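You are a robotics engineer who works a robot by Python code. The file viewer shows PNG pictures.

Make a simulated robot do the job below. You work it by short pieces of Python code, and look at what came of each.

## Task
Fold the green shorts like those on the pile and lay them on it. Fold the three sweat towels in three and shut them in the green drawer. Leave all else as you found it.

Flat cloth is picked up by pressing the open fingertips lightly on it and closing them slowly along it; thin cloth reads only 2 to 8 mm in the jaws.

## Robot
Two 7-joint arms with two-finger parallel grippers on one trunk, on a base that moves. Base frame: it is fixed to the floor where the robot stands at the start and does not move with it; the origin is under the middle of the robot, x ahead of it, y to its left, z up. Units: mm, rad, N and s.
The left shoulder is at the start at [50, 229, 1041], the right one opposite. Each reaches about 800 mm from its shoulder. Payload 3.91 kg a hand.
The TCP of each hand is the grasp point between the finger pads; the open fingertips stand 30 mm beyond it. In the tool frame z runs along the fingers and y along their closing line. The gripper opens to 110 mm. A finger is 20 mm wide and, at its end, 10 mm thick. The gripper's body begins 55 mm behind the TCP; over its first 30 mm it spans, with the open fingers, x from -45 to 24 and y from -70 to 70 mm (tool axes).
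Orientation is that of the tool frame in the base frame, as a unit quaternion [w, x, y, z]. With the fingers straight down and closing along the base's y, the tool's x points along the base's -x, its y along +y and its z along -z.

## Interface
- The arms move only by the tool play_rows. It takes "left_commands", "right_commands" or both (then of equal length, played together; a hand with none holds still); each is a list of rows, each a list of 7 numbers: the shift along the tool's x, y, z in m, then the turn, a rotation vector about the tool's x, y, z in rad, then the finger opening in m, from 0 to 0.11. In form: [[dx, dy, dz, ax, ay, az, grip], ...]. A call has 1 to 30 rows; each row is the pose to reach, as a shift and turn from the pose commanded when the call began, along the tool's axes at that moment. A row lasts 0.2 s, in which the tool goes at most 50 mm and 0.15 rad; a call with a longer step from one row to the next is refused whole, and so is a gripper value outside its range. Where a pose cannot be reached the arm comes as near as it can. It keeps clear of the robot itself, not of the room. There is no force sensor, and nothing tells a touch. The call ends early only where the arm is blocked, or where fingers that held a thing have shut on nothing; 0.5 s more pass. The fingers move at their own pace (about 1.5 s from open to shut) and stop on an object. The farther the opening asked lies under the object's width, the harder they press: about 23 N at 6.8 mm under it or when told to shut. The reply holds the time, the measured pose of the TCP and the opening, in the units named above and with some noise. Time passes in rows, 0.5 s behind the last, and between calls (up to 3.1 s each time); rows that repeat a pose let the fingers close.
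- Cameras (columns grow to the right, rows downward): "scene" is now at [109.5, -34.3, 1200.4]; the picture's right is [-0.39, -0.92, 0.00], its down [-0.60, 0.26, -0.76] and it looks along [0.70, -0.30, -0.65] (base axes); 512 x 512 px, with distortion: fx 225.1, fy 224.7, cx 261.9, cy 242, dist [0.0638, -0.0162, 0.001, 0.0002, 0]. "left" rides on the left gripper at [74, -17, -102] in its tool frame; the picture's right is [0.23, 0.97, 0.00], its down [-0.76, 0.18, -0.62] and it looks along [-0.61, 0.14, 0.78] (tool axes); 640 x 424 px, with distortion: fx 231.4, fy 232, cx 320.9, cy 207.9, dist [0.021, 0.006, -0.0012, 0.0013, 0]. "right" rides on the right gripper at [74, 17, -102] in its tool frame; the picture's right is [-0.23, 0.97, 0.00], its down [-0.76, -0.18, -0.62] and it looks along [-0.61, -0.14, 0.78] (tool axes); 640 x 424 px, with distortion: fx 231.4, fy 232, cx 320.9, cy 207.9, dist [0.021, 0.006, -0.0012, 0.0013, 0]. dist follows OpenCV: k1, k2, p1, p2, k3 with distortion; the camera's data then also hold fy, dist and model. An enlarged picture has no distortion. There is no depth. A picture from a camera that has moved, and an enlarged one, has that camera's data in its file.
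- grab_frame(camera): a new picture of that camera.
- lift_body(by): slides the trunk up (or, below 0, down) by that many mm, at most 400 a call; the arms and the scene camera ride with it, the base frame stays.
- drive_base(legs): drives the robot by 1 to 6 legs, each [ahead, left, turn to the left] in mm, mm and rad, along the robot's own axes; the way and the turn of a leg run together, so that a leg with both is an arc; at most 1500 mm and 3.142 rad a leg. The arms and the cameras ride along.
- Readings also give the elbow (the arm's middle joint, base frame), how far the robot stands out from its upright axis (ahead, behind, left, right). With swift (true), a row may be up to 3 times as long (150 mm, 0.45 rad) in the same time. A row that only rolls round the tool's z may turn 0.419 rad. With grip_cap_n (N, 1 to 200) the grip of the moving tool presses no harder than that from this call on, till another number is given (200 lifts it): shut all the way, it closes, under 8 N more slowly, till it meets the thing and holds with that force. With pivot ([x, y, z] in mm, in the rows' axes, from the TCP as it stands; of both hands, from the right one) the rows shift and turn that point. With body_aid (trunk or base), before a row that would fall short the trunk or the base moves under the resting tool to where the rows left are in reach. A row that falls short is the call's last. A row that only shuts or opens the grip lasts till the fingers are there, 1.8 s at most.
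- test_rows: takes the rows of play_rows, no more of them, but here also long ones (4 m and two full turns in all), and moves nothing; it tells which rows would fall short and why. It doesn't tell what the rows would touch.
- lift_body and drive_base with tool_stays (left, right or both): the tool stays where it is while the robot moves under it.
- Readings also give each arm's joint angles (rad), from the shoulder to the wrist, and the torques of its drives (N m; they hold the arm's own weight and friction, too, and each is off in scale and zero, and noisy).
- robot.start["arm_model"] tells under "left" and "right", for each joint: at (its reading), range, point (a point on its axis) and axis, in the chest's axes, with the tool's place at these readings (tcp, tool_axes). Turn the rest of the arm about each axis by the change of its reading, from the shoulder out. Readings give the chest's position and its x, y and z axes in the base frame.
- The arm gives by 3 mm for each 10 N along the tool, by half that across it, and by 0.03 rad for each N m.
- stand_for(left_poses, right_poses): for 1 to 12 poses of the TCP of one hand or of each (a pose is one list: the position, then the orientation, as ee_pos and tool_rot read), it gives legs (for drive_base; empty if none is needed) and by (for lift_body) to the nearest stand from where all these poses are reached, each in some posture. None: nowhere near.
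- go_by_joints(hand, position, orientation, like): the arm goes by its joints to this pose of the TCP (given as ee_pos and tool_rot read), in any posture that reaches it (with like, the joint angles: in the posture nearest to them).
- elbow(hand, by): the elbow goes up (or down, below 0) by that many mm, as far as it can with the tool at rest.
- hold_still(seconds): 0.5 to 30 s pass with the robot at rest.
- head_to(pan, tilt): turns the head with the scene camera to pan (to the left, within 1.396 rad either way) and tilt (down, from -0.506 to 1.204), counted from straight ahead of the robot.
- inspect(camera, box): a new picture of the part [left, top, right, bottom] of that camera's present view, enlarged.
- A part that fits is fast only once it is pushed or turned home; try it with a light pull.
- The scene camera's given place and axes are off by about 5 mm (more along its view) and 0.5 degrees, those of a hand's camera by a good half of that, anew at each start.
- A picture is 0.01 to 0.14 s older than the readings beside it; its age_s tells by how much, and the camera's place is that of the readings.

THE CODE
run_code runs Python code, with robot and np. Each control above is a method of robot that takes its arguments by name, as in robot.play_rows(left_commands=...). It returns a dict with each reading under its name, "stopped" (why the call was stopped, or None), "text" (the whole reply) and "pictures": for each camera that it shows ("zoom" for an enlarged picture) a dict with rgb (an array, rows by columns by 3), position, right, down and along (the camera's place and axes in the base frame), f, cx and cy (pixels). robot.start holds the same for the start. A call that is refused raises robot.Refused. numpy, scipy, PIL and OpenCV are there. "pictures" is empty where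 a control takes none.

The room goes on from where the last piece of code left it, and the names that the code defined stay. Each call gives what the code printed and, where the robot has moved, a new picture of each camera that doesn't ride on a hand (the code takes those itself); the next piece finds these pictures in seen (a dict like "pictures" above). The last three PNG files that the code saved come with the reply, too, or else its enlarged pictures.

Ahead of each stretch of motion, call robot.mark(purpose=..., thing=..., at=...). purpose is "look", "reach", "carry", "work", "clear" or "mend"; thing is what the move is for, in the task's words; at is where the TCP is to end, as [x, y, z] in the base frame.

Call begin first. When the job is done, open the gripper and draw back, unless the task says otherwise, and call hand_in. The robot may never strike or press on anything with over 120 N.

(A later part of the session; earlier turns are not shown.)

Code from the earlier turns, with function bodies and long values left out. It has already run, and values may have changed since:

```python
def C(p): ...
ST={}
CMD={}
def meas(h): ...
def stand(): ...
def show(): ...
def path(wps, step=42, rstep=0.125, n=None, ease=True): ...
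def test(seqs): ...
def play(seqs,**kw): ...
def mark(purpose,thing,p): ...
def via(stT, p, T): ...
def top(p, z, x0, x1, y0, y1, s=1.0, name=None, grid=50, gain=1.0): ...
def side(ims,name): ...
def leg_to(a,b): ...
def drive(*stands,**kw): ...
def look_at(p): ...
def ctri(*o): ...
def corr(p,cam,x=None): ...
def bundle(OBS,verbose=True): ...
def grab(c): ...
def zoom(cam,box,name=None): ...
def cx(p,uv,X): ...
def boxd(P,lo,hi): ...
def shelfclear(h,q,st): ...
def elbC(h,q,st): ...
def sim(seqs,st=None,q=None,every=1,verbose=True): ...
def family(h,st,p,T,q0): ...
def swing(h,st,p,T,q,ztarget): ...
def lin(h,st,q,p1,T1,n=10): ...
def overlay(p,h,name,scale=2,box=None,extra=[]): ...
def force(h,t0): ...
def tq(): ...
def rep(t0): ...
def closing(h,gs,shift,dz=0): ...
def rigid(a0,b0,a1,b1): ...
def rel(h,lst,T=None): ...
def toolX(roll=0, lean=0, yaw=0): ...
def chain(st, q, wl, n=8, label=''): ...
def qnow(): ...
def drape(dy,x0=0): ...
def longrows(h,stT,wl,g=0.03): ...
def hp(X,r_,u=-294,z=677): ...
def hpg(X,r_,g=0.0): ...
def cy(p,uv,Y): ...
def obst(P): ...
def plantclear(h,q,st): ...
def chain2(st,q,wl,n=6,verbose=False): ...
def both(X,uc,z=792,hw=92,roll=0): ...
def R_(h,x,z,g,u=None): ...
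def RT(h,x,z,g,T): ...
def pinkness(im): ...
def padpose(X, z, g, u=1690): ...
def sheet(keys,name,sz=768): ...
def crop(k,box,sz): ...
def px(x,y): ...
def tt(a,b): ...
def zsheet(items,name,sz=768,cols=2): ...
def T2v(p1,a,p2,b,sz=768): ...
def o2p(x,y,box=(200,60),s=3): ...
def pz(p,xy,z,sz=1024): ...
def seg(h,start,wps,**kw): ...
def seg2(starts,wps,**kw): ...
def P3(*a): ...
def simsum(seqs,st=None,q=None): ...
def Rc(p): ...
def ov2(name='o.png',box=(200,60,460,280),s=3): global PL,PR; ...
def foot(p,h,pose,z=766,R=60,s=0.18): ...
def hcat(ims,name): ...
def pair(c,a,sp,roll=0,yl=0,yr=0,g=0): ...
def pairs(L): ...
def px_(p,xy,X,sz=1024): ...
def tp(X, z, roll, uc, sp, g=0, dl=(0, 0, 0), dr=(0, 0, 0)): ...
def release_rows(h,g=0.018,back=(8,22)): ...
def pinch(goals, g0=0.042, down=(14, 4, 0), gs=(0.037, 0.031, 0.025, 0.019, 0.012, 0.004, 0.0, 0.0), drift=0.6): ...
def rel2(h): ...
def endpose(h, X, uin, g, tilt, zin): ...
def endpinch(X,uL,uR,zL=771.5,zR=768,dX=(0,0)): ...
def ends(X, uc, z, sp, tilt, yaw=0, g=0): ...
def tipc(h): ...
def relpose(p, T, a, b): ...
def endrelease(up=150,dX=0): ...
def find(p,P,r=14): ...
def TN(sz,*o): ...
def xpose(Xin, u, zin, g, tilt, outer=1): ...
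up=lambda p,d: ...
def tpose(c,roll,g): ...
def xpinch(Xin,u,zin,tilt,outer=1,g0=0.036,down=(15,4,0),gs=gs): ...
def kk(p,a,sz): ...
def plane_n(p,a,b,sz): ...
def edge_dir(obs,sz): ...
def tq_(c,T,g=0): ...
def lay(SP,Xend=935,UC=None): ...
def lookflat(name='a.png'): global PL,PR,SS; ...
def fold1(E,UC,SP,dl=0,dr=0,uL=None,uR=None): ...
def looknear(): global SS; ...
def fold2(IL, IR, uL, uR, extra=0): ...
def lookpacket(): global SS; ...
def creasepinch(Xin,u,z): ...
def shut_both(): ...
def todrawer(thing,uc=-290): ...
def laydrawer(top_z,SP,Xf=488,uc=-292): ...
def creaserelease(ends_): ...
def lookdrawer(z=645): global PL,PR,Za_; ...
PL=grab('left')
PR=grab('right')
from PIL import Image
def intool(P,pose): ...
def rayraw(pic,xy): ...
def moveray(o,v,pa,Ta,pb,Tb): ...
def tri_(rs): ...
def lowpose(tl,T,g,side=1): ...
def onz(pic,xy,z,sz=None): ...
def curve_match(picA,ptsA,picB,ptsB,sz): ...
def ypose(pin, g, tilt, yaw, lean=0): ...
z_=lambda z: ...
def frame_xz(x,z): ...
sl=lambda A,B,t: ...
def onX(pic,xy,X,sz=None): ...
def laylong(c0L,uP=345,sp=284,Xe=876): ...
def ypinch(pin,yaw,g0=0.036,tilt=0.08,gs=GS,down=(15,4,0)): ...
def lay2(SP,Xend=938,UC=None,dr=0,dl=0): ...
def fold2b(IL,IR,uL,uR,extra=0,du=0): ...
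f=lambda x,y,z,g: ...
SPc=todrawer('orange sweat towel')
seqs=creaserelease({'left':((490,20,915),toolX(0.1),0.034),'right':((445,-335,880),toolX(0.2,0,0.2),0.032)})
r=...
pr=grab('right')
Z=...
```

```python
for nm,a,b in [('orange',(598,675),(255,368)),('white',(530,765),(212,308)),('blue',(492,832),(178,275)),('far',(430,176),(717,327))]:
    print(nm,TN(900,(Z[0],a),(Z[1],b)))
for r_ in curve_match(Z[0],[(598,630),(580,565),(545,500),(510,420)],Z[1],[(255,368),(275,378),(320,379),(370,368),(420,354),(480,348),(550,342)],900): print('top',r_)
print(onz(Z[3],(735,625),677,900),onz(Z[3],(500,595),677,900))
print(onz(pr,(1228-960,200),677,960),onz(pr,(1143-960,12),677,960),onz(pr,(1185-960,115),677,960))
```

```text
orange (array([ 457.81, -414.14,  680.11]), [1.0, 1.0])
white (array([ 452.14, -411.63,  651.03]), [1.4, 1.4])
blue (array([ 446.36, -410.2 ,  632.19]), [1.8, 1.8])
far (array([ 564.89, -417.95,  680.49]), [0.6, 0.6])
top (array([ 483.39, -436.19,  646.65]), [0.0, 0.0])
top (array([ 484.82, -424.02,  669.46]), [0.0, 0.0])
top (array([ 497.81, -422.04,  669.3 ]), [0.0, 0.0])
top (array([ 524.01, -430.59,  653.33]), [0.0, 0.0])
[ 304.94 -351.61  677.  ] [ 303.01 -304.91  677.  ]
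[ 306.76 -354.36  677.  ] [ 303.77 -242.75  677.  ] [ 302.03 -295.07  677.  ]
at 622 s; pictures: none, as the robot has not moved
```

```python
st0=stand()
def closeplan(cur):
    s1=seg2({'right':cur+(0.032,)},{'right':[(np.array([315,-298,800.]),toolX(0.22),0.03),up(hp(303,0.25,-298,676)+(0.03,),45)]})['right']
    s2=[up(hp(303,0.25,-298,676)+(0.03,),d) for d in(22,6,0)]
    s3=seg2({'right':hp(303,0.25,-298,676)+(0,)},{'right':[hp(375,0.33,-298,676)+(0,),hp(470,0.55,-297,676)+(0,),hp(578,0.78,-296,676)+(0,)]},step=22)['right']
    return s1,s2,s3
for st1 in [(50,-6,-0.276),(68,15,-0.25),(70,0,-0.15)]:
    st1=st1+(st0[3],)
    cur=relpose(CMD['right'][0],CMD['right'][1],st1,st0)
    s1,s2,s3=closeplan(cur); print(st1,cur[0]+30*cur[1][:,2])
    q=simsum({'right':s1+s2},st=st1); q=simsum({'right':s3},st=st1,q=q)
```

```text
(50, -6, -0.276, np.float64(1027.3)) [ 334.02 -300.33  850.6 ]
{'err': 0, 'arms': 204, 'shL': 541, 'shR': 1012, 'bL': 188, 'bR': 154} qL [1.88, 0.77, -1.67, 2.07, 1.73, -1.54, -0.29] qR [1.52, 1.04, -2.19, 2.35, -2.35, 1.05, -0.3] elb [ 432.13  334.   1097.87] [ 128.42 -535.74 1007.26]
{'err': 0, 'arms': 235, 'shL': 541, 'shR': 945, 'bL': 188, 'bR': 163} qL [1.88, 0.77, -1.67, 2.07, 1.73, -1.54, -0.29] qR [1.36, 0.62, -1.95, 1.6, -2.68, 0.69, -0.17] elb [ 432.13  334.   1097.87] [ 236.96 -468.25  965.18]
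(68, 15, -0.25, np.float64(1027.3)) [ 359.57 -271.85  850.6 ]
{'err': 9, 'arms': 216, 'shL': 520, 'shR': 987, 'bL': 188, 'bR': 156} qL [1.88, 0.77, -1.67, 2.07, 1.73, -1.54, -0.29] qR [1.44, 1.22, -2.13, 2.39, -2.39, 1.05, -0.4] elb [ 441.16  364.82 1097.87] [ 104.78 -525.46 1000.95]
{'err': 0, 'arms': 262, 'shL': 520, 'shR': 945, 'bL': 188, 'bR': 165} qL [1.88, 0.77, -1.67, 2.07, 1.73, -1.54, -0.29] qR [1.31, 0.75, -1.9, 1.68, -2.72, 0.69, -0.21] elb [ 441.16  364.82 1097.87] [ 233.17 -468.05  960.06]
(70, 0, -0.15, np.float64(1027.3)) [ 388.75 -256.31  850.6 ]
{'err': 30, 'arms': 221, 'shL': 546, 'shR': 969, 'bL': 188, 'bR': 148} qL [1.88, 0.77, -1.67, 2.07, 1.73, -1.54, -0.29] qR [1.06, 1.35, -1.8, 2.46, -2.48, 1.13, -0.38] elb [ 406.37  385.32 1097.87] [ 113.61 -539.73  980.99]
{'err': 0, 'arms': 283, 'shL': 546, 'shR': 945, 'bL': 188, 'bR': 153} qL [1.88, 0.77, -1.67, 2.07, 1.73, -1.54, -0.29] qR [1.09, 0.9, -1.63, 1.79, -2.77, 0.81, -0.3] elb [ 406.37  385.32 1097.87] [ 233.29 -488.94  929.78]
at 622 s; pictures: none, as the robot has not moved
```

```python
mark('reach','green drawer',hp(303,0.25,-298,676)[0])
r=drive((54,-4,-0.276)); print(stand(),tipc('right'))
s1,s2,s3=closeplan(CMD['right'])
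q=simsum({'right':s1+s2}); q=simsum({'right':s3},q=q)
r=test({'right':s1+s2}); print(r['text'][:300])
if 'every row' in r['text']:
    r=play({'right':s1}); print(r['stopped'])
    pr=grab('right'); ps=grab('scene')
    hcat([foot(pr,'right',hp(303,0.25,-298,676)+(0.03,),677,R=90,s=0.27),Image.fromarray(pr['rgb']).resize((960,636),Image.LANCZOS)],'a.png')
```

```text
(np.float64(57.56726620525014), np.float64(-0.09930586017526584), np.float64(-0.2924208135309401), np.float64(1027.6)) [ 336.18 -299.81  850.01]
{'err': 0, 'arms': 205, 'shL': 529, 'shR': 1010, 'bL': 187, 'bR': 152} qL [1.88, 0.77, -1.67, 2.07, 1.73, -1.54, -0.29] qR [1.52, 1.06, -2.19, 2.35, -2.36, 1.04, -0.32] elb [ 445.44  332.78 1098.81] [ 122.6 -532.4 1007.6]
{'err': 0, 'arms': 235, 'shL': 529, 'shR': 945, 'bL': 187, 'bR': 161} qL [1.88, 0.77, -1.67, 2.07, 1.73, -1.54, -0.29] qR [1.36, 0.63, -1.95, 1.61, -2.69, 0.68, -0.19] elb [ 445.44  332.78 1098.81] [ 235.18 -466.61  964.67]
every row is in reach
every row is in reach
None
at 626 s; pictures: scene, a.png
```

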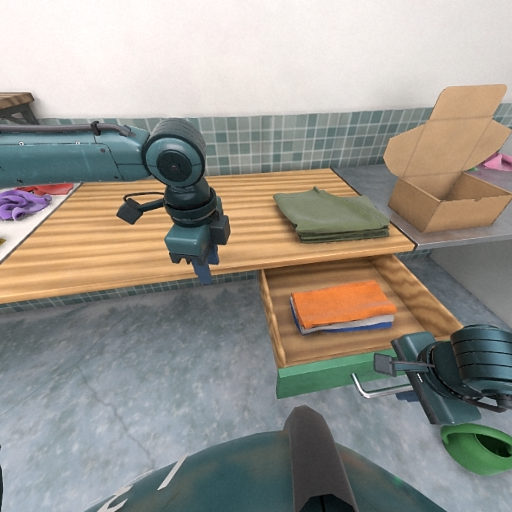

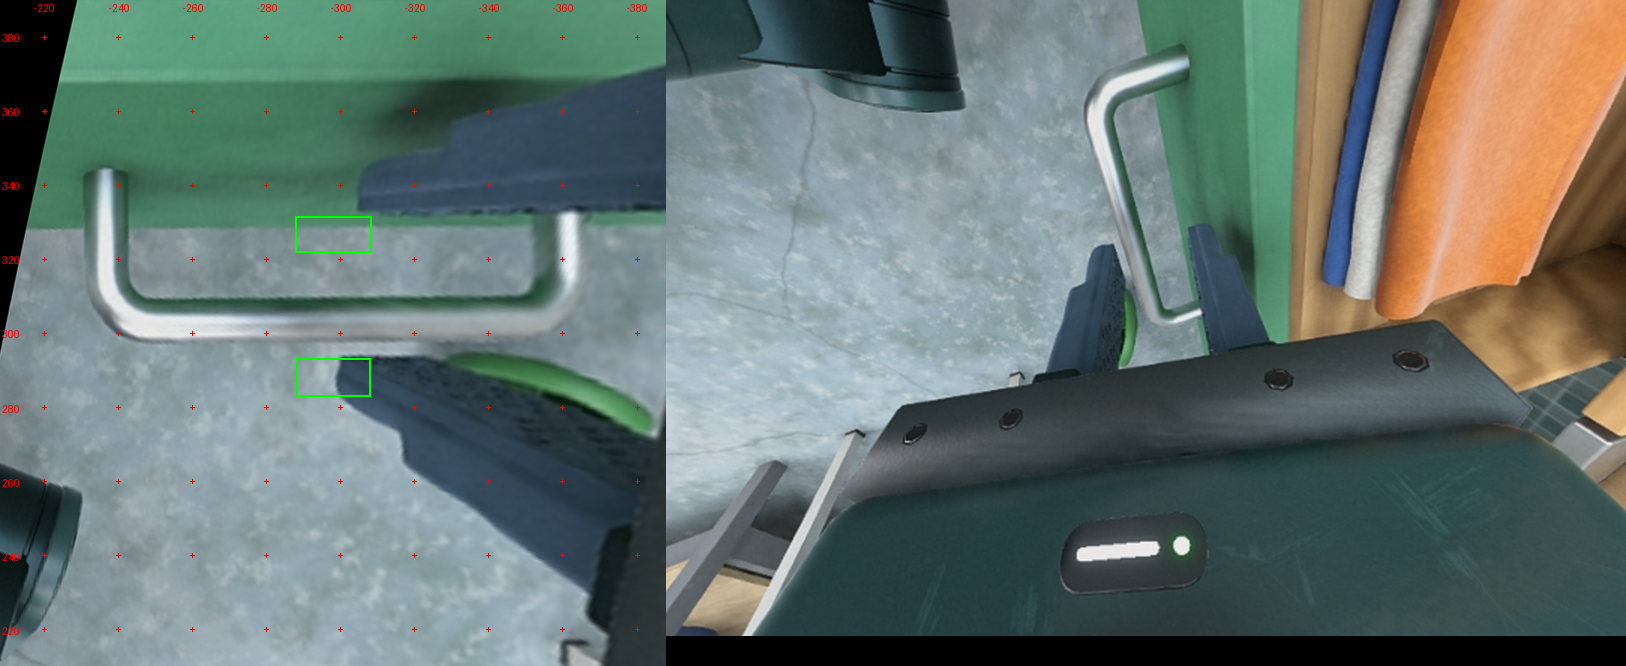

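```python
g0=hp(304,0.25,-298,676)
s=[up(g0+(0.03,),d) for d in(24,8,1)]+[(g0[0],g0[1],0.02),(g0[0],g0[1],0.0),(g0[0],g0[1],0.0)]
r=play({'right':s}); print(r['stopped'],ST['right_opening'],meas('right')[0]-CMD['right'][0])
if 5<ST['right_opening']<14:
    seqs=path({'right':[hp(375,0.33,-298,676)+(0,),hp(470,0.55,-297.5,676)+(0,),hp(566,0.755,-297,676)+(0,)]},step=22)
    r=test(seqs); print(r['text'][:200])
    if 'every row' in r['text']:
        mark('work','green drawer',hp(578,0.78,-297,676)[0])
        r=play(seqs); print(r['stopped'],ST['right_opening'],meas('right')[0]-CMD['right'][0])
pr=grab('right'); ps=grab('scene')
hcat([Image.fromarray(pr['rgb']).resize((960,636),Image.LANCZOS)],'a.png')
Z=zsheet([('scene',(240,220,440,380))],'z.png',900,1)
```

```text
None 11.8 [-0.76  0.79 -0.43]
every row is in reach
every row is in reach
None 11.8 [-6.47  1.27 -3.24]
at 631 s; pictures: scene, a.png, z.png
```

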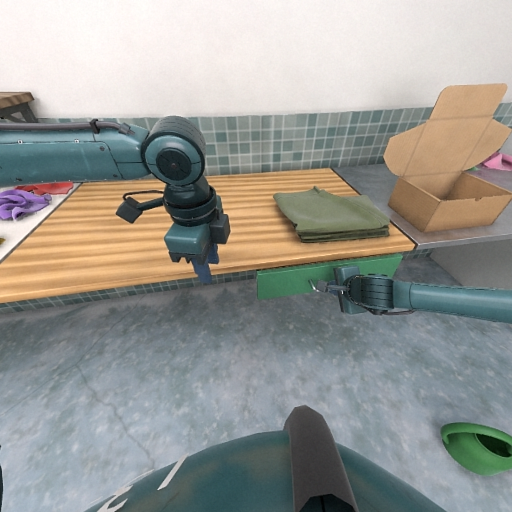

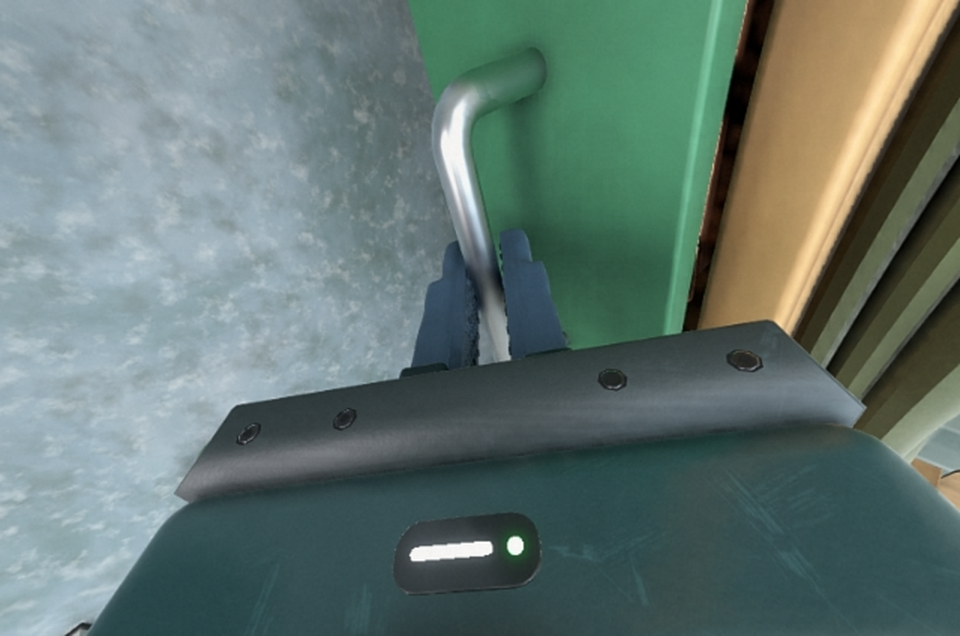

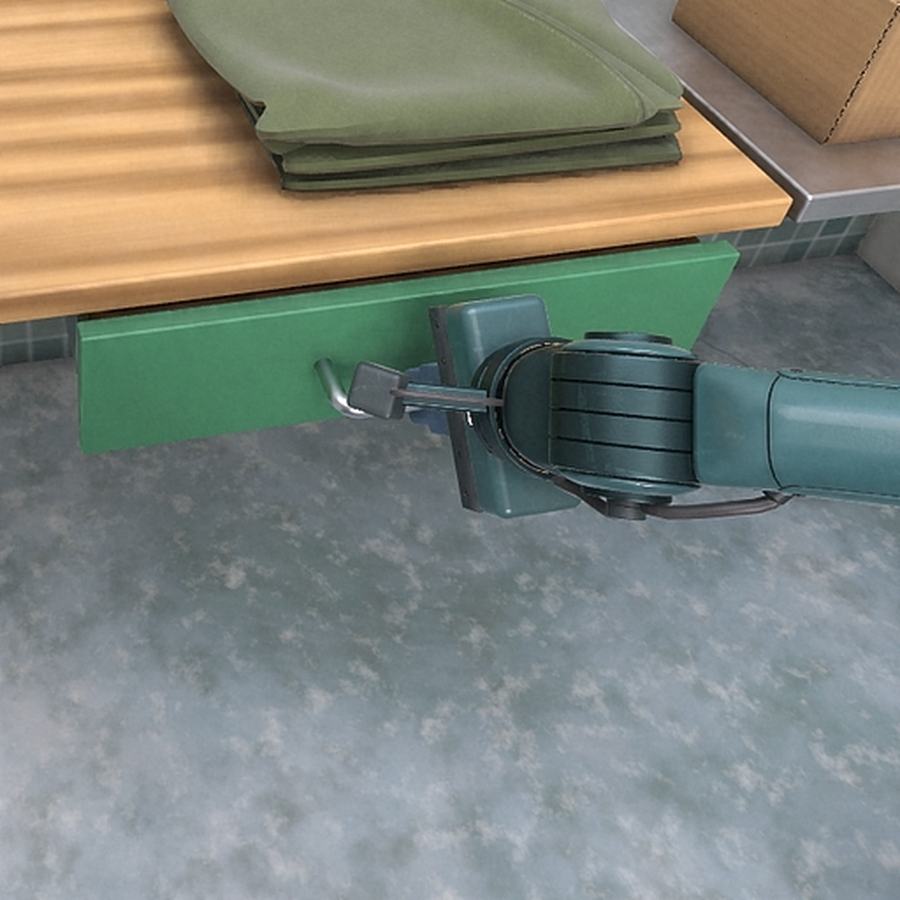

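```python
def barpos():
    p,T=meas('right'); return p+12*T[:,2]
print(barpos())
s=[hp(X,ro,-297,677)+(0,) for X,ro in[(573,0.765),(580,0.78),(584,0.785),(586,0.79)]]
r=play({'right':s}); print(r['stopped'],ST['right_opening'],meas('right')[0]-CMD['right'][0],barpos())
pr=grab('right'); ps=grab('scene')
hcat([Image.fromarray(pr['rgb']).resize((960,636),Image.LANCZOS)],'a.png')
Z=zsheet([('scene',(240,220,440,380))],'z.png',900,1)
```

```text
[ 559.39 -295.7   672.63]
!! time: 631.9
left_ee_pos: [459.3, -134.9, 915.3]
left_tool_rot: [0.045, 0.894, 0.446, 0.022]
left_opening: 33.4
left_joint angles: [1.885, 0.77, -1.665, 2.072, 1.735, -1.543, -0.29]
left_joint torques: [10.36, -0.73, 5.71, -1.44, -0.13, -0.07, 0.07]
left_elbow: [530.9, 163.8, 1098.0]
right_ee_pos: [436.5, -469.1, 681.2]
right_tool_rot: [0.305, 0.755, 0.539, 0.217]
right_opening: 11.8
right_joint angles: [1.346, 0.625, -1.937, 1.597, -2.662, 0.675, -0.225]
right_joint torques: [28.9, -1.2, 18.38, -2.7, -2.57, -1.01, 0.28]
right_elbow: [64.9, -517.2, 961.0]
right joints allow a turn about the tool's z of: [4.363, -3.491]
trunk travel left (down, up): [-247.0, 256.0]
robot x, y, heading: [53.6, -20.2, -0.635]
stands out: [610.0, 300.0, 490.0, 460.0]
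chest position: [53.2, -18.8, 1026.8]
chest axes: [[0.8051, -0.5931, 0.0007], [0.5931, 0.8051, 0.0004], [-0.0008, 0.0001, 1.0]]
head pan, tilt: [0.119, 0.674]
None 11.8 [0. 0. 0.] [ 576.87 -295.46  672.56]
at 632 s; pictures: scene, a.png, z.png
```

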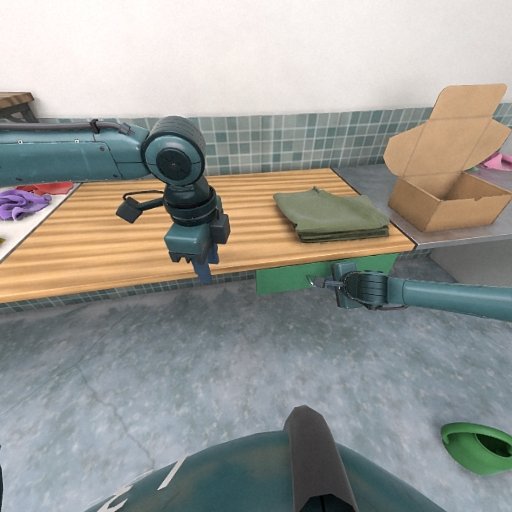

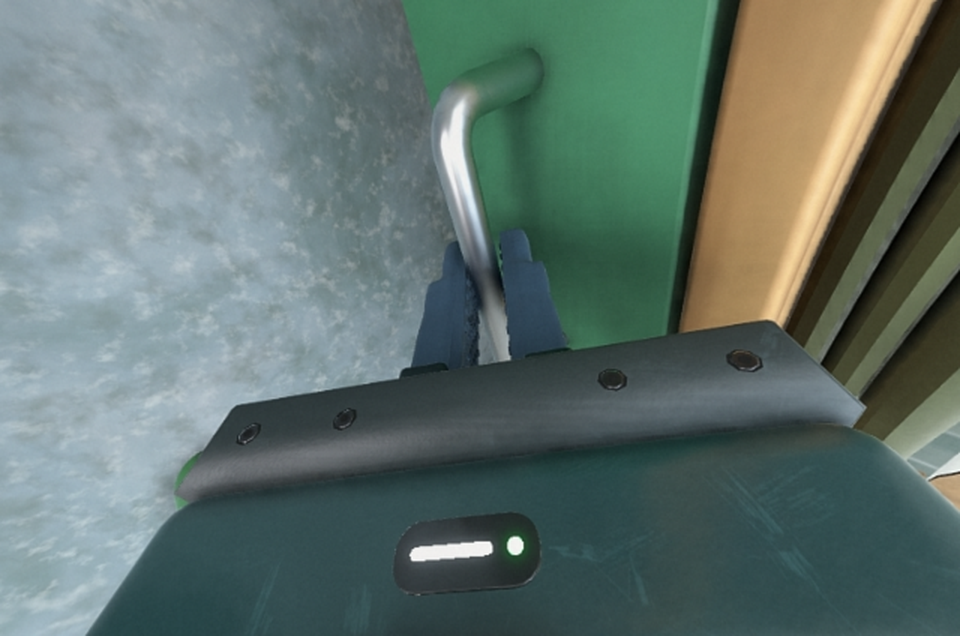

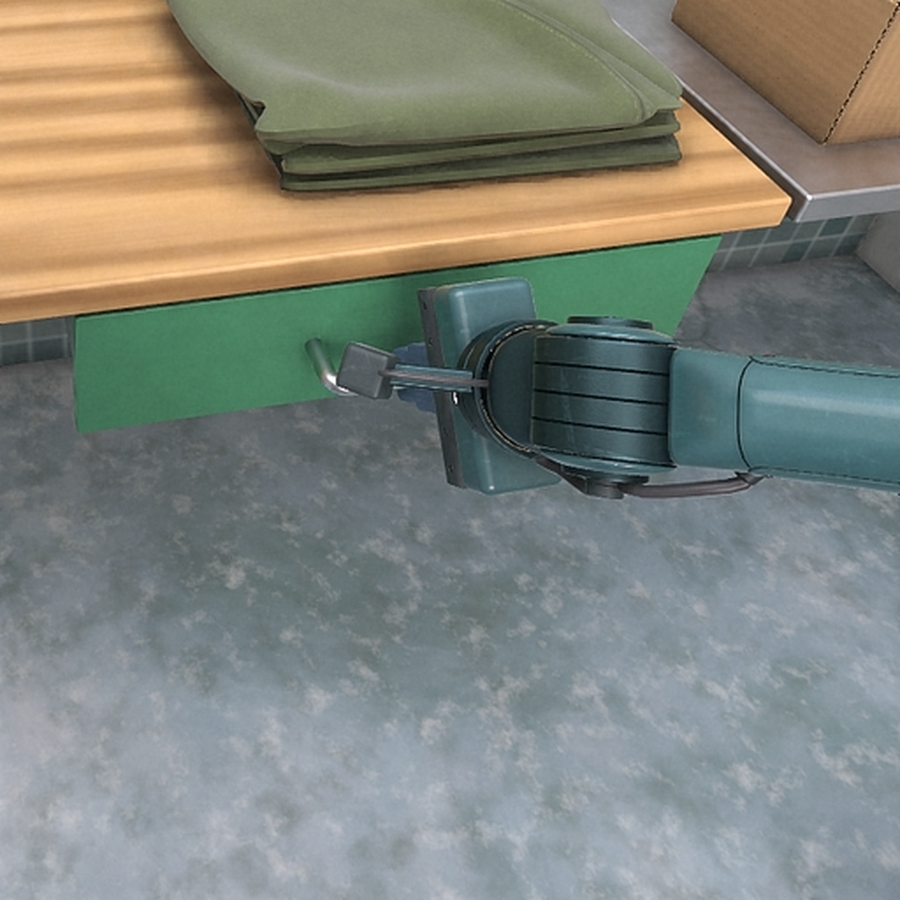

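```python
CMD['right']=(s[-1][0],s[-1][1])
g1=hp(578.5,0.78,-296,675.5); zt=g1[1][:,2]
s=[(g1[0],g1[1],0.012),(g1[0]-2*zt,g1[1],0.024),(g1[0]-7*zt,g1[1],0.03),(g1[0]-25*zt,g1[1],0.03),(g1[0]-52*zt,g1[1],0.032)]
s2=seg2({'right':s[-1]},{'right':[(np.array([470,-300,790.]),toolX(0.6),0.04),(np.array([400,-310,860.]),toolX(0.35,0,-0.1),0.05)]},step=36)['right']
seqs={'right':s+s2}
simsum(seqs); r=test(seqs); print(r['text'][:200])
if 'every row' in r['text']:
    mark('clear','green drawer',s2[-1][0])
    r=play(seqs); print(r['stopped'],ST['right_opening'],meas('right')[0]-CMD['right'][0])
pr=grab('right'); ps=grab('scene'); pl=grab('left')
hcat([Image.fromarray(pl['rgb']).resize((960,636),Image.LANCZOS),Image.fromarray(pr['rgb']).resize((960,636),Image.LANCZOS)],'a.png')
Z=zsheet([('scene',(240,160,440,330))],'z.png',1000,1)
```

```text
{'err': 0, 'arms': 185, 'shL': 530, 'shR': 945, 'bL': 187, 'bR': 214} qL [1.88, 0.77, -1.66, 2.07, 1.74, -1.54, -0.29] qR [1.9, 1.0, -1.9, 2.23, -1.77, 1.24, -0.5] elb [ 444.45  332.81 1098.05] [ 134.95 -523.86 1080.06]
every row is in reach
every row is in reach
None 48.6 [-0.4   0.91  0.  ]
at 635 s; pictures: scene, a.png, z.png
```

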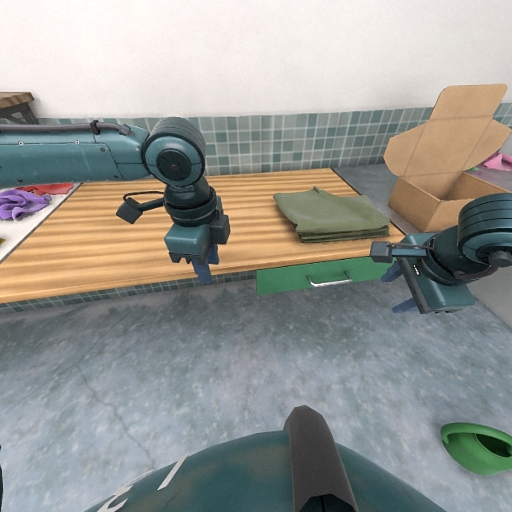

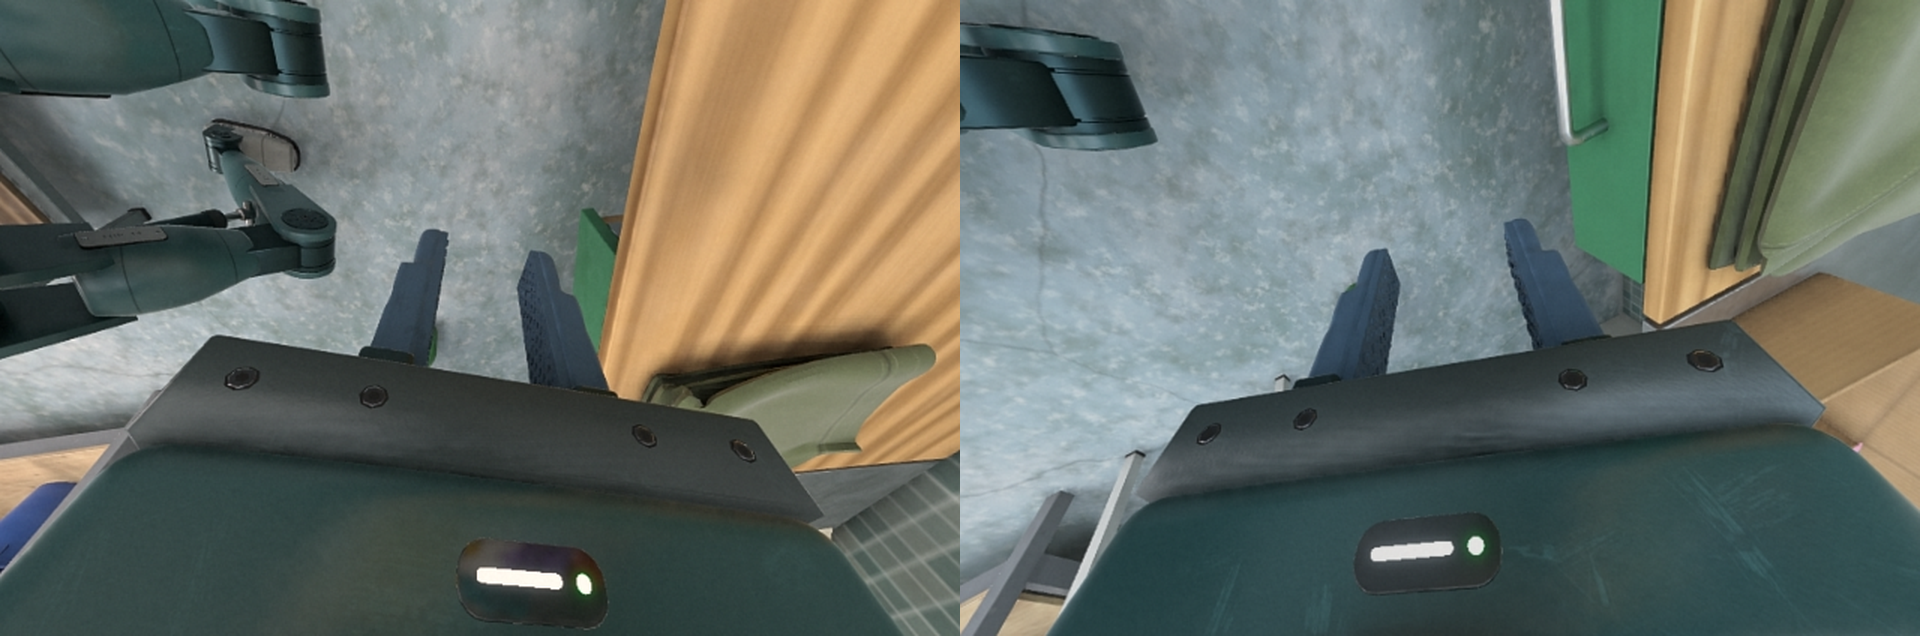

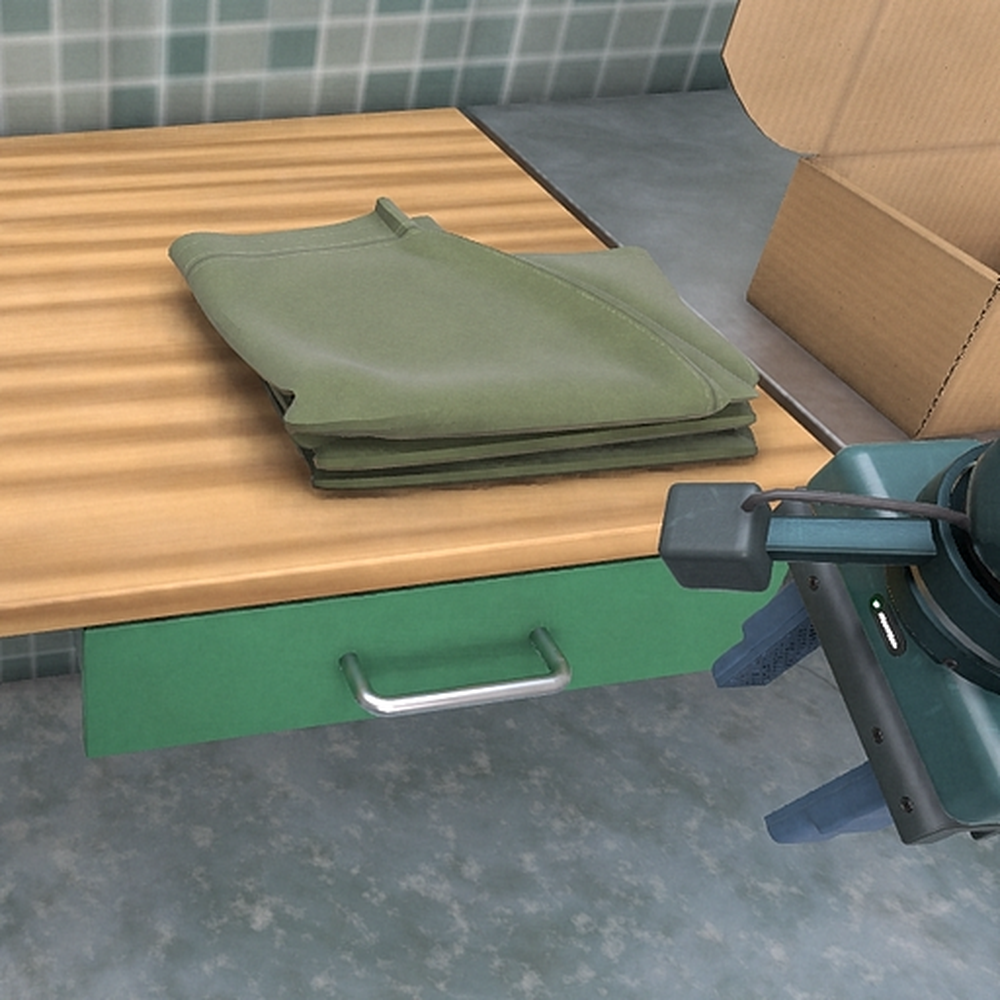

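```python
p0=robot.start['pictures']['scene']; ps=grab('scene')
a=top(p0,677,520,700,-420,-170,s=0.35); b=top(ps,677,520,700,-420,-170,s=0.35)
hcat([a,b],'a.png')
hcat([Image.fromarray(p0['rgb']).resize((960,960),Image.LANCZOS),Image.fromarray(ps['rgb']).resize((960,960),Image.LANCZOS)],'b.png')
zz=zoom('scene',[265,170,400,260]); hcat([top(zz,795,620,1000,-560,-160,s=0.5)],'c.png')
```

```text
at 635 s; pictures: a.png, b.png, c.png
```

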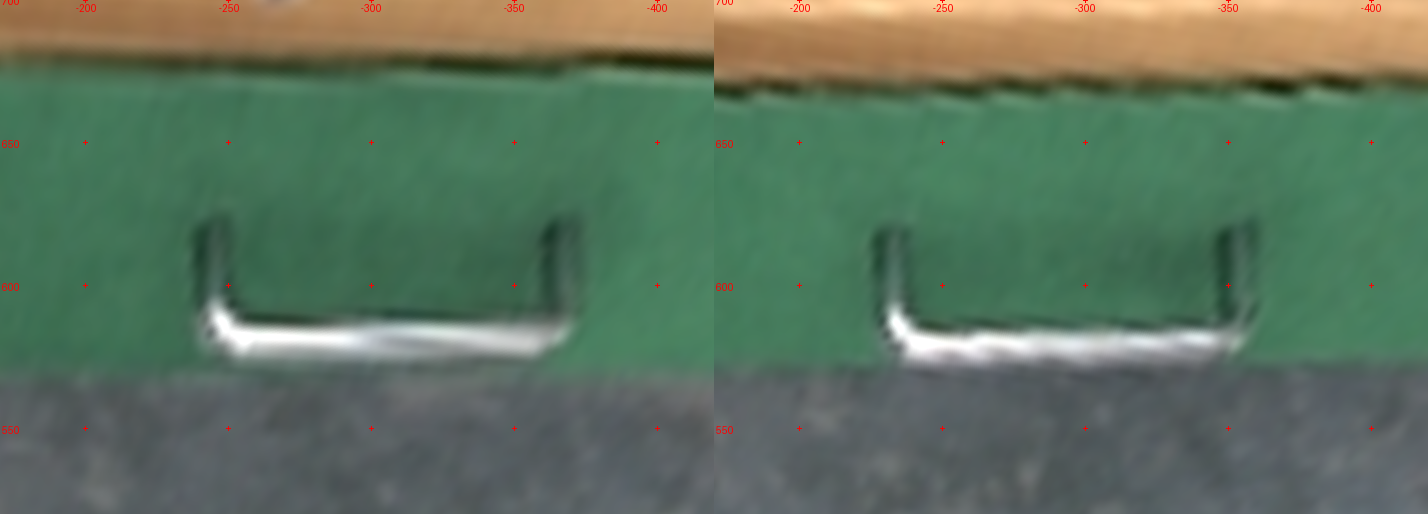

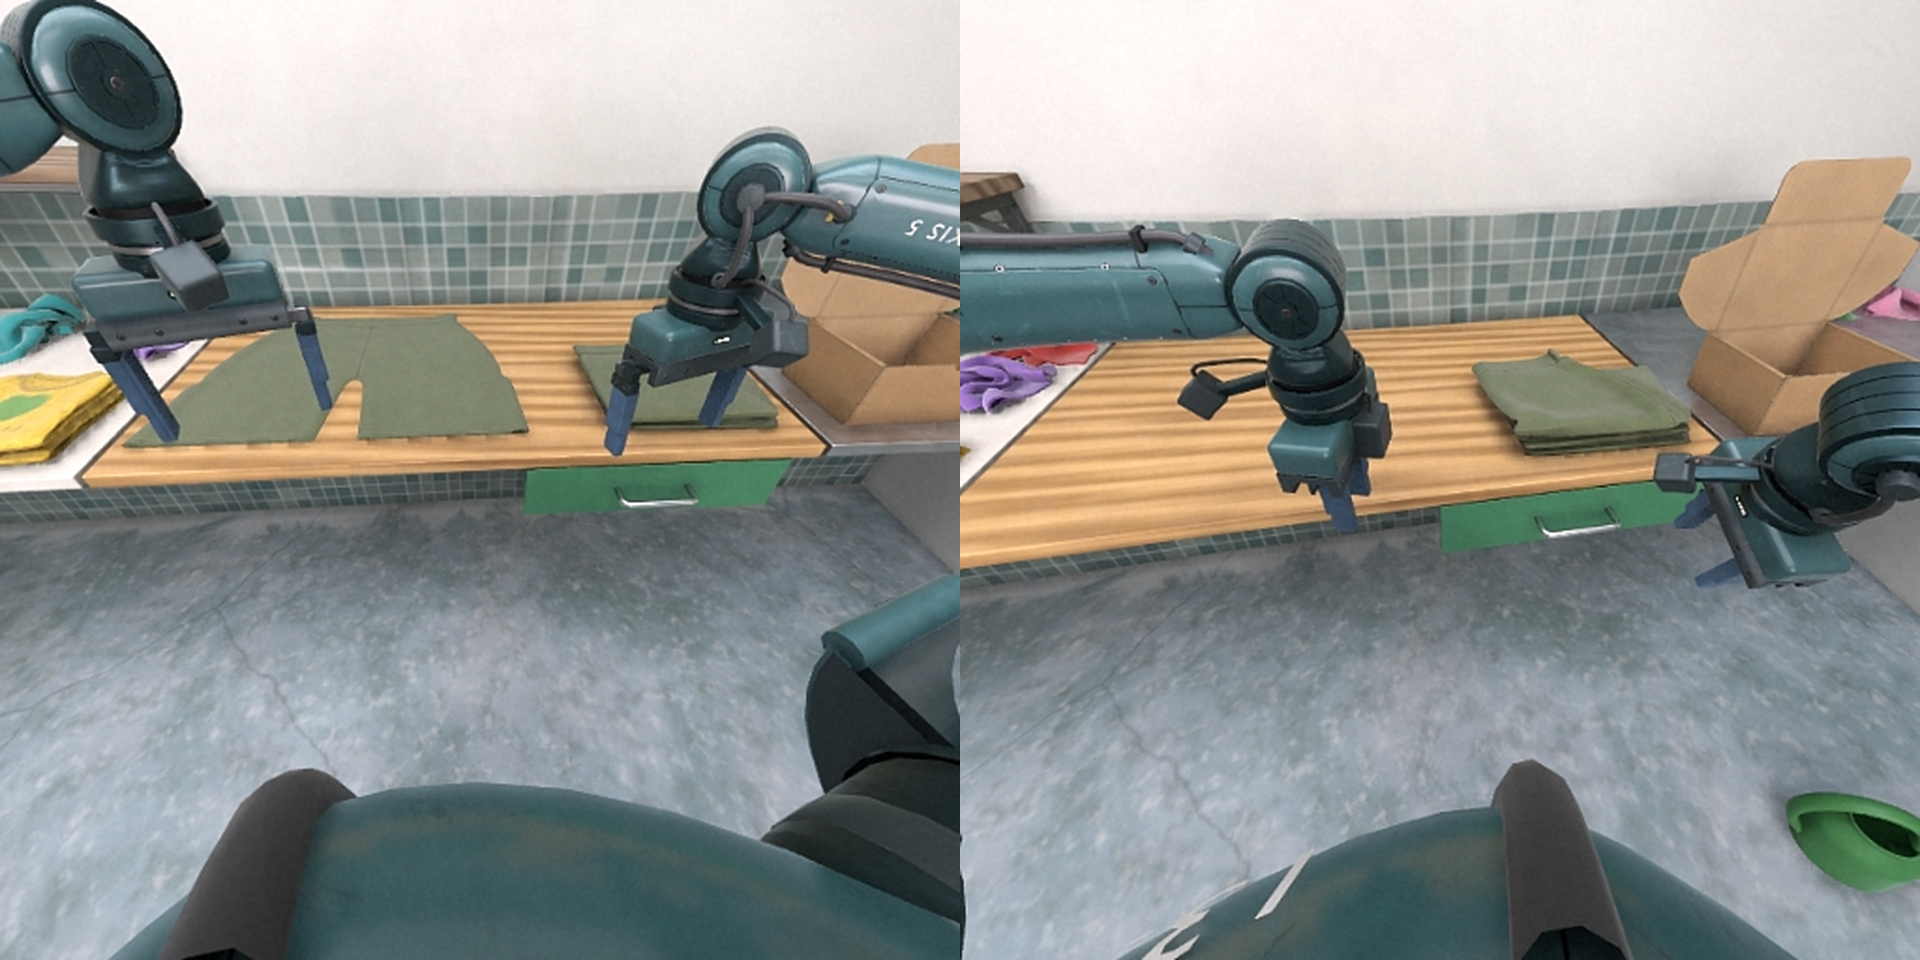

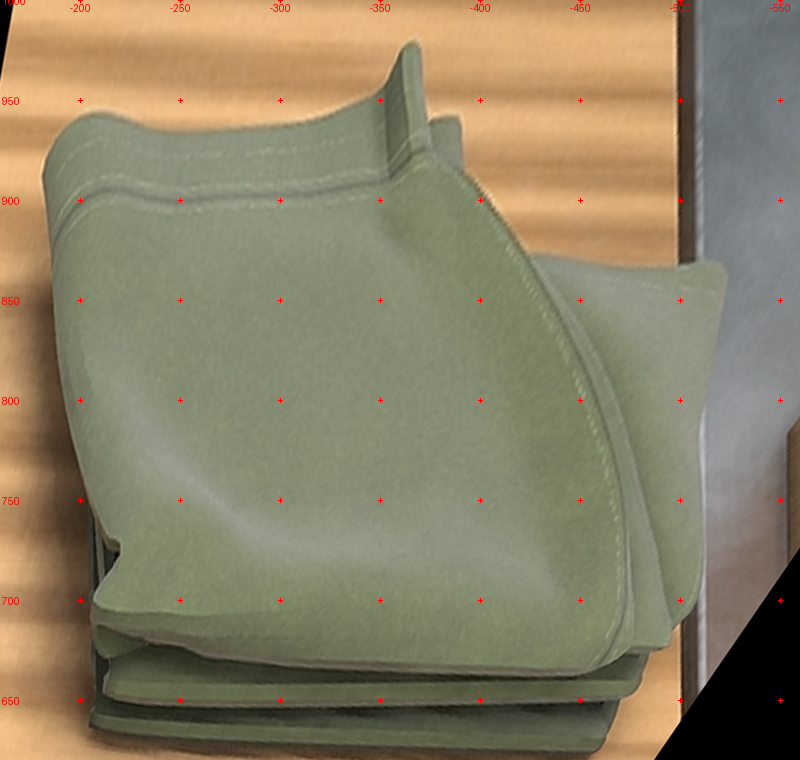

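```python
import os,glob
fs=sorted(glob.glob('*.png'),key=os.path.getmtime); print(os.getcwd(),len(fs)); print(fs[:60])
pics={k:v for k,v in globals().items() if isinstance(v,dict) and 'rgb' in v and 'position' in v}
print({k:(np.round(C(np.array(v['position']))).tolist(),v['rgb'].shape[:2]) for k,v in pics.items()})
```

```text
/workdir/runs/start0 18
['o1.png', 'o3.png', 'o2.png', 's2.png', 'z3.png', 's1.png', 'z2.png', 'z0.png', 'z1.png', 'w.png', 's.png', 'r.png', 'l.png', 'o.png', 'z.png', 'a.png', 'b.png', 'c.png']
{'S0': ([115.0, 4.0, 1200.0], (512, 512)), 'Z1': ([115.0, 4.0, 1200.0], (512, 512)), 'S1': ([85.0, 81.0, 1210.0], (512, 512)), 'S2': ([77.0, -69.0, 1215.0], (512, 512)), 'Z4': ([373.0, 163.0, 1107.0], (422, 640)), 'S3': ([12.0, 105.0, 1229.0], (512, 512)), 'Z5': ([12.0, 105.0, 1229.0], (512, 512)), 'Z6': ([12.0, 105.0, 1229.0], (512, 512)), 'L0': ([373.0, 163.0, 1107.0], (424, 640)), 'R0': ([382.0, -198.0, 1050.0], (424, 640)), 'ZL': ([373.0, 163.0, 1107.0], (422, 640)), 'ZR': ([382.0, -198.0, 1050.0], (422, 640)), 'pl': ([474.0, 108.0, 1014.0], (424, 640)), 'pr': ([386.0, -233.0, 966.0], (424, 640)), 'S4': ([115.0, -13.0, 1208.0], (512, 512)), 'ZP': ([495.0, 564.0, 1202.0], (512, 512)), 'S5': ([495.0, 564.0, 1202.0], (512, 512)), 'L5': ([1008.0, 420.0, 1022.0], (424, 640)), 'R5': ([660.0, 560.0, 1039.0], (424, 640)), 'Za': ([495.0, 564.0, 1202.0], (512, 512)), 'Zb': ([495.0, 564.0, 1202.0], (512, 512)), 'Zc': ([660.0, 560.0, 1039.0], (422, 640)), 'z': ([394.0, -270.0, 1306.0], (512, 512)), 'S5c': ([499.0, 569.0, 1200.0], (512, 512)), 'L5c': ([1007.0, 420.0, 1020.0], (424, 640)), 'R5c': ([660.0, 560.0, 1043.0], (424, 640)), 'L6': ([956.0, 311.0, 907.0], (424, 640)), 'R6': ([626.0, 549.0, 922.0], (424, 640)), 'S6': ([499.0, 569.0, 1201.0], (512, 512)), 'Zs':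 ([499.0, 569.0, 1201.0], (512, 512)), 'Zl': ([1008.0, 416.0, 1016.0], (422, 640)), 'S0c': ([115.0, 10.0, 1199.0], (512, 512)), 'S1c': ([80.0, 84.0, 1209.0], (512, 512)), 'Zs2': ([499.0, 569.0, 1201.0], (512, 512)), 'p0': ([115.0, 4.0, 1200.0], (512, 512)), 'L7': ([1017.0, 404.0, 901.0], (424, 640)), 'R7': ([626.0, 549.0, 922.0], (424, 640)), 'L8': ([803.0, 1890.0, 893.0], (424, 640)), 'R8': ([835.0, 1693.0, 893.0], (424, 640)), 'S9': ([499.0, 568.0, 1200.0], (512, 512)), 'S10': ([461.0, 112.0, 1200.0], (512, 512)), 'L10': ([1017.0, 103.0, 940.0], (424, 640)), 'R10': ([617.0, 71.0, 1012.0], (424, 640)), 'ZP2': ([461.0, 112.0, 1200.0], (512, 512)), 'S11': ([461.0, 112.0, 1200.0], (512, 512)), 'L11': ([1001.0, 69.0, 881.0], (424, 640)), 'R11': ([626.0, -21.0, 914.0], (424, 640)), 'S12': ([461.0, 112.0, 1200.0], (512, 512)), 'L12': ([931.0, -6.0, 950.0], (424, 640)), 'R12': ([653.0, -98.0, 983.0], (424, 640)), 'S13': ([421.0, 113.0, 1201.0], (512, 512)), 'L13': ([860.0, 298.0, 943.0], (424, 640)), 'R13': ([895.0, 25.0, 952.0], (424, 640)), 'S4c': ([117.0, -7.0, 1206.0], (512, 512)), 'S2c': ([82.0, -65.0, 1213.0], (512, 512)), 'S14': ([422.0, 113.0, 1306.0], (512, 512)), 'S15': ([394.0, -270.0, 1306.0], (512, 512)), 'S16': ([394.0, -270.0, 1305.0], (512, 512)), 'S17': ([394.0, -270.0, 1306.0], (512, 512)), 'Z5c': ([6.0, 104.0, 1228.0], (512, 512)), 'Z4c': ([371.0, 162.0, 1105.0], (422, 640)), 'zz': ([173.0, -18.0, 1188.0], (512, 512)), 'S18': ([161.0, -44.0, 1185.0], (512, 512)), 'zp': ([161.0, -44.0, 1185.0], (512, 512)), 'R19': ([356.0, -220.0, 794.0], (424, 640)), 'S19': ([161.0, -44.0, 1184.0], (512, 512)), 'zd': ([161.0, -44.0, 1186.0], (512, 512)), 'zr': ([523.0, 1764.0, 868.0], (422, 640)), 'S20': ([293.0, 1758.0, 1190.0], (512, 512)), 'za': ([293.0, 1758.0, 1190.0],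 (512, 512)), 'zb': ([430.0, 1633.0, 1275.0], (512, 512)), 'S3c': ([6.0, 104.0, 1228.0], (512, 512)), 'L20': ([542.0, 1925.0, 1038.0], (424, 640)), 'R20': ([645.0, 1605.0, 1042.0], (424, 640)), 'S21': ([430.0, 1633.0, 1275.0], (512, 512)), 'L22': ([828.0, 1890.0, 928.0], (424, 640)), 'R22': ([862.0, 1695.0, 929.0], (424, 640)), 'zb2': ([430.0, 1632.0, 1275.0], (512, 512)), 'zb3': ([429.0, 1632.0, 1276.0], (512, 512)), 'zb4': ([430.0, 1632.0, 1275.0], (512, 512)), 'S30': ([399.0, 1492.0, 1292.0], (512, 512)), 'L30': ([741.0, 1896.0, 1002.0], (424, 640)), 'R30': ([777.0, 1694.0, 1008.0], (424, 640)), 'S31': ([123.0, 1361.0, 1306.0], (512, 512)), 'L31': ([482.0, 1104.0, 1034.0], (424, 640)), 'R31': ([210.0, 1024.0, 1039.0], (424, 640)), 'S32': ([256.0, 1334.0, 1302.0], (512, 512)), 'S33': ([298.0, 1401.0, 1458.0], (512, 512)), 'S34': ([160.0, 1330.0, 1458.0], (512, 512)), 'S35': ([139.0, 1624.0, 1467.0], (512, 512)), 'ps': ([173.0, -18.0, 1188.0], (512, 512)), 'z0': ([537.0, 1764.0, 858.0], (422, 640)), 'z1': ([523.0, 1764.0, 868.0], (422, 640)), 'zl': ([419.0, 1953.0, 977.0], (422, 640)), 'R40': ([750.0, 1514.0, 991.0], (424, 640)), 'Zb0': ([223.0, 1704.0, 1186.0], (512, 512)), 'R41': ([769.0, 1510.0, 927.0], (424, 640)), 'Zb1': ([222.0, 1704.0, 1186.0], (512, 512)), 'R42': ([771.0, 1510.0, 915.0], (424, 640)), 'Zb2': ([222.0, 1704.0, 1186.0], (512, 512)), 'R43': ([656.0, 1573.0, 1036.0], (424, 640)), 'Zb3': ([222.0, 1704.0, 1186.0], (512, 512)), 'S40': ([344.0, 1337.0, 1186.0], (512, 512)), 'L44': ([539.0, 1587.0, 977.0], (424, 640)), 'R44': ([778.0, 1209.0, 1035.0], (424, 640)), 'L45': ([689.0, 1610.0, 907.0], (424, 640)), 'Za_': ([212.0, -114.0, 1188.0], (512, 512)), 'L46': ([689.0, 1610.0, 894.0], (424, 640)), 'L47': ([690.0, 1610.0, 895.0], (424, 640)), 'L48': ([665.0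, 1766.0, 970.0], (424, 640)), 'ZA': ([344.0, 1337.0, 1186.0], (512, 512)), 'Lc': ([927.0, 1540.0, 920.0], (424, 640)), 'PL': ([461.0, 96.0, 1014.0], (424, 640)), 'PR': ([425.0, -263.0, 987.0], (424, 640)), 'S41': ([344.0, 1337.0, 1187.0], (512, 512)), 'Zh': ([344.0, 1337.0, 1187.0], (512, 512)), 'S42': ([366.0, 274.0, 1187.0], (512, 512)), 'S43': ([366.0, 273.0, 1187.0], (512, 512)), 'S44': ([366.0, 273.0, 1187.0], (512, 512)), 'S45': ([366.0, 273.0, 1188.0], (512, 512)), 'S46': ([365.0, 274.0, 1188.0], (512, 512)), 'S47': ([366.0, 273.0, 1187.0], (512, 512)), 'S48': ([366.0, 274.0, 1187.0], (512, 512)), 'S49': ([201.0, -106.0, 1187.0], (512, 512)), 'S50': ([201.0, -106.0, 1187.0], (512, 512)), 'ZB': ([201.0, -106.0, 1187.0], (512, 512)), 'S51': ([201.0, -106.0, 1188.0], (512, 512)), 'S52': ([201.0, -106.0, 1187.0], (512, 512)), 'S53': ([201.0, -106.0, 1187.0], (512, 512)), 'SS': ([360.0, 217.0, 1187.0], (512, 512)), 'S54': ([205.0, -106.0, 1186.0], (512, 512)), 'S60': ([329.0, 1015.0, 1186.0], (512, 512))}
at 635 s; pictures: none, as the robot has not moved
```

```python
ims=[]
for n in ['ZP2','zp','S15','z']:
    v=globals()[n]; ims.append(top(v,785,620,1000,-560,-160,s=0.8))
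hcat(ims,'a.png')
hcat([Image.fromarray(globals()[n]['rgb']).resize((660,660),Image.LANCZOS) for n in ['ZP2','Z1','z']],'b.png')
```

```text
at 635 s; pictures: a.png, b.png
```

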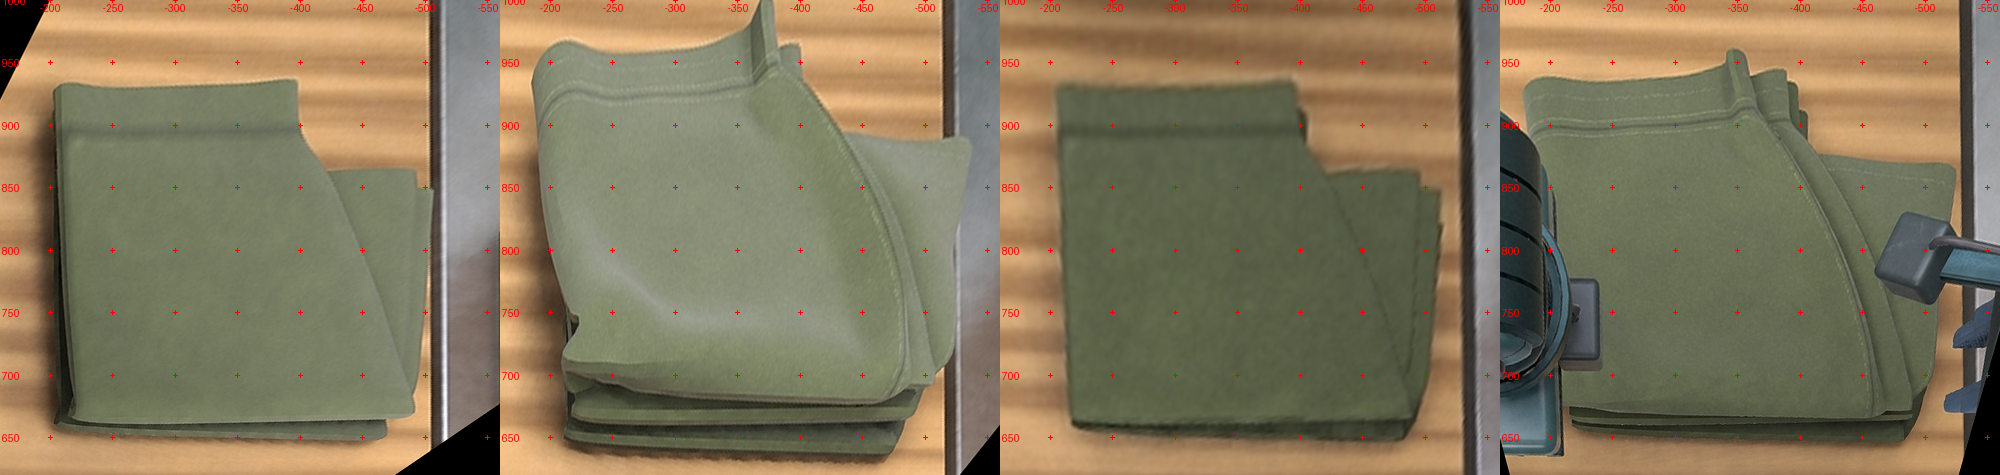

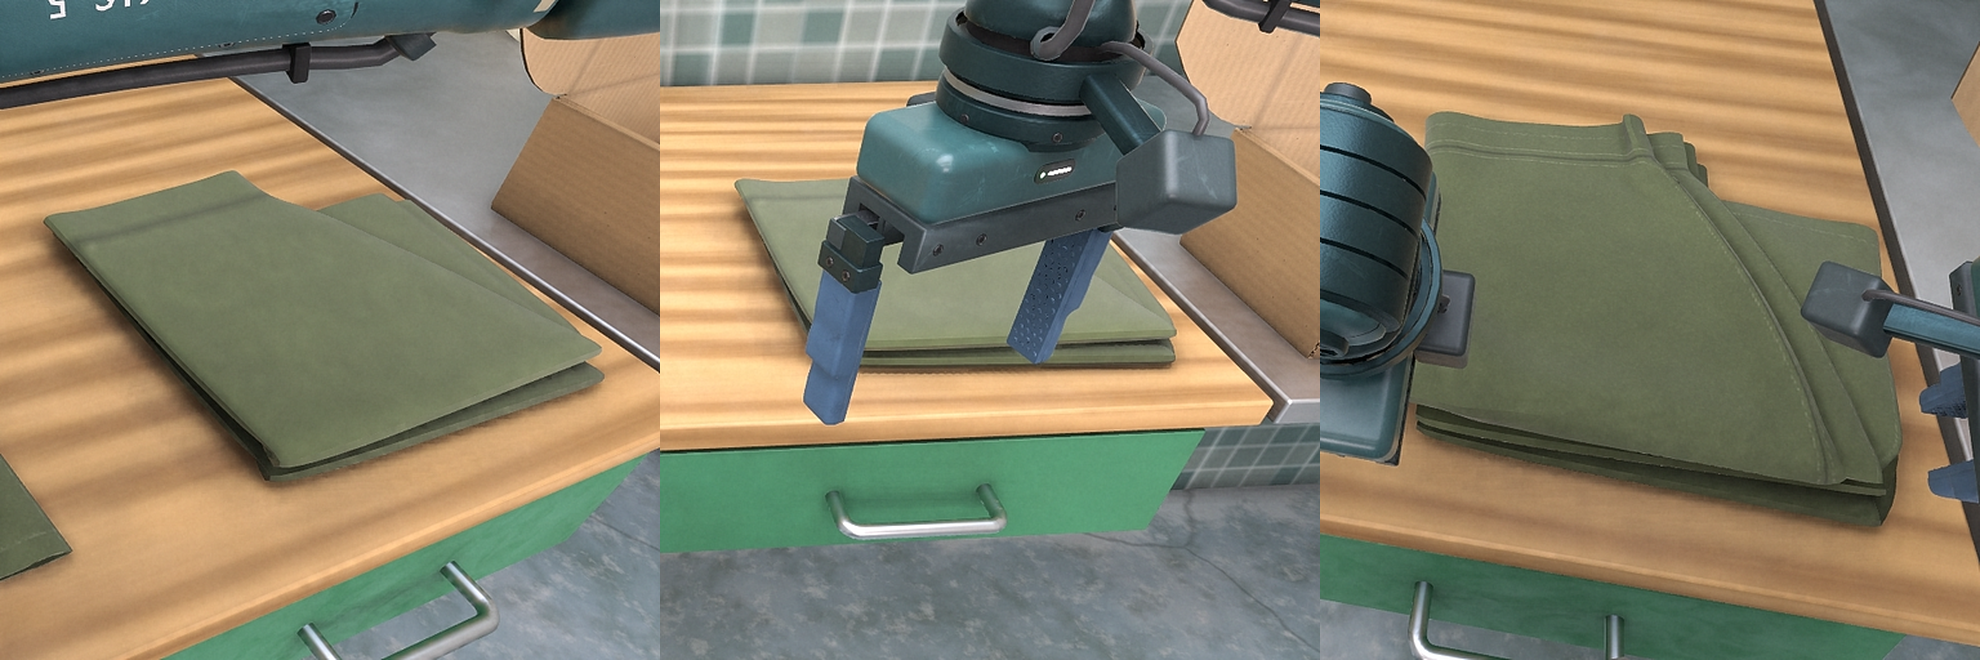

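Request:
hand_in()

```text
Handed in.
```

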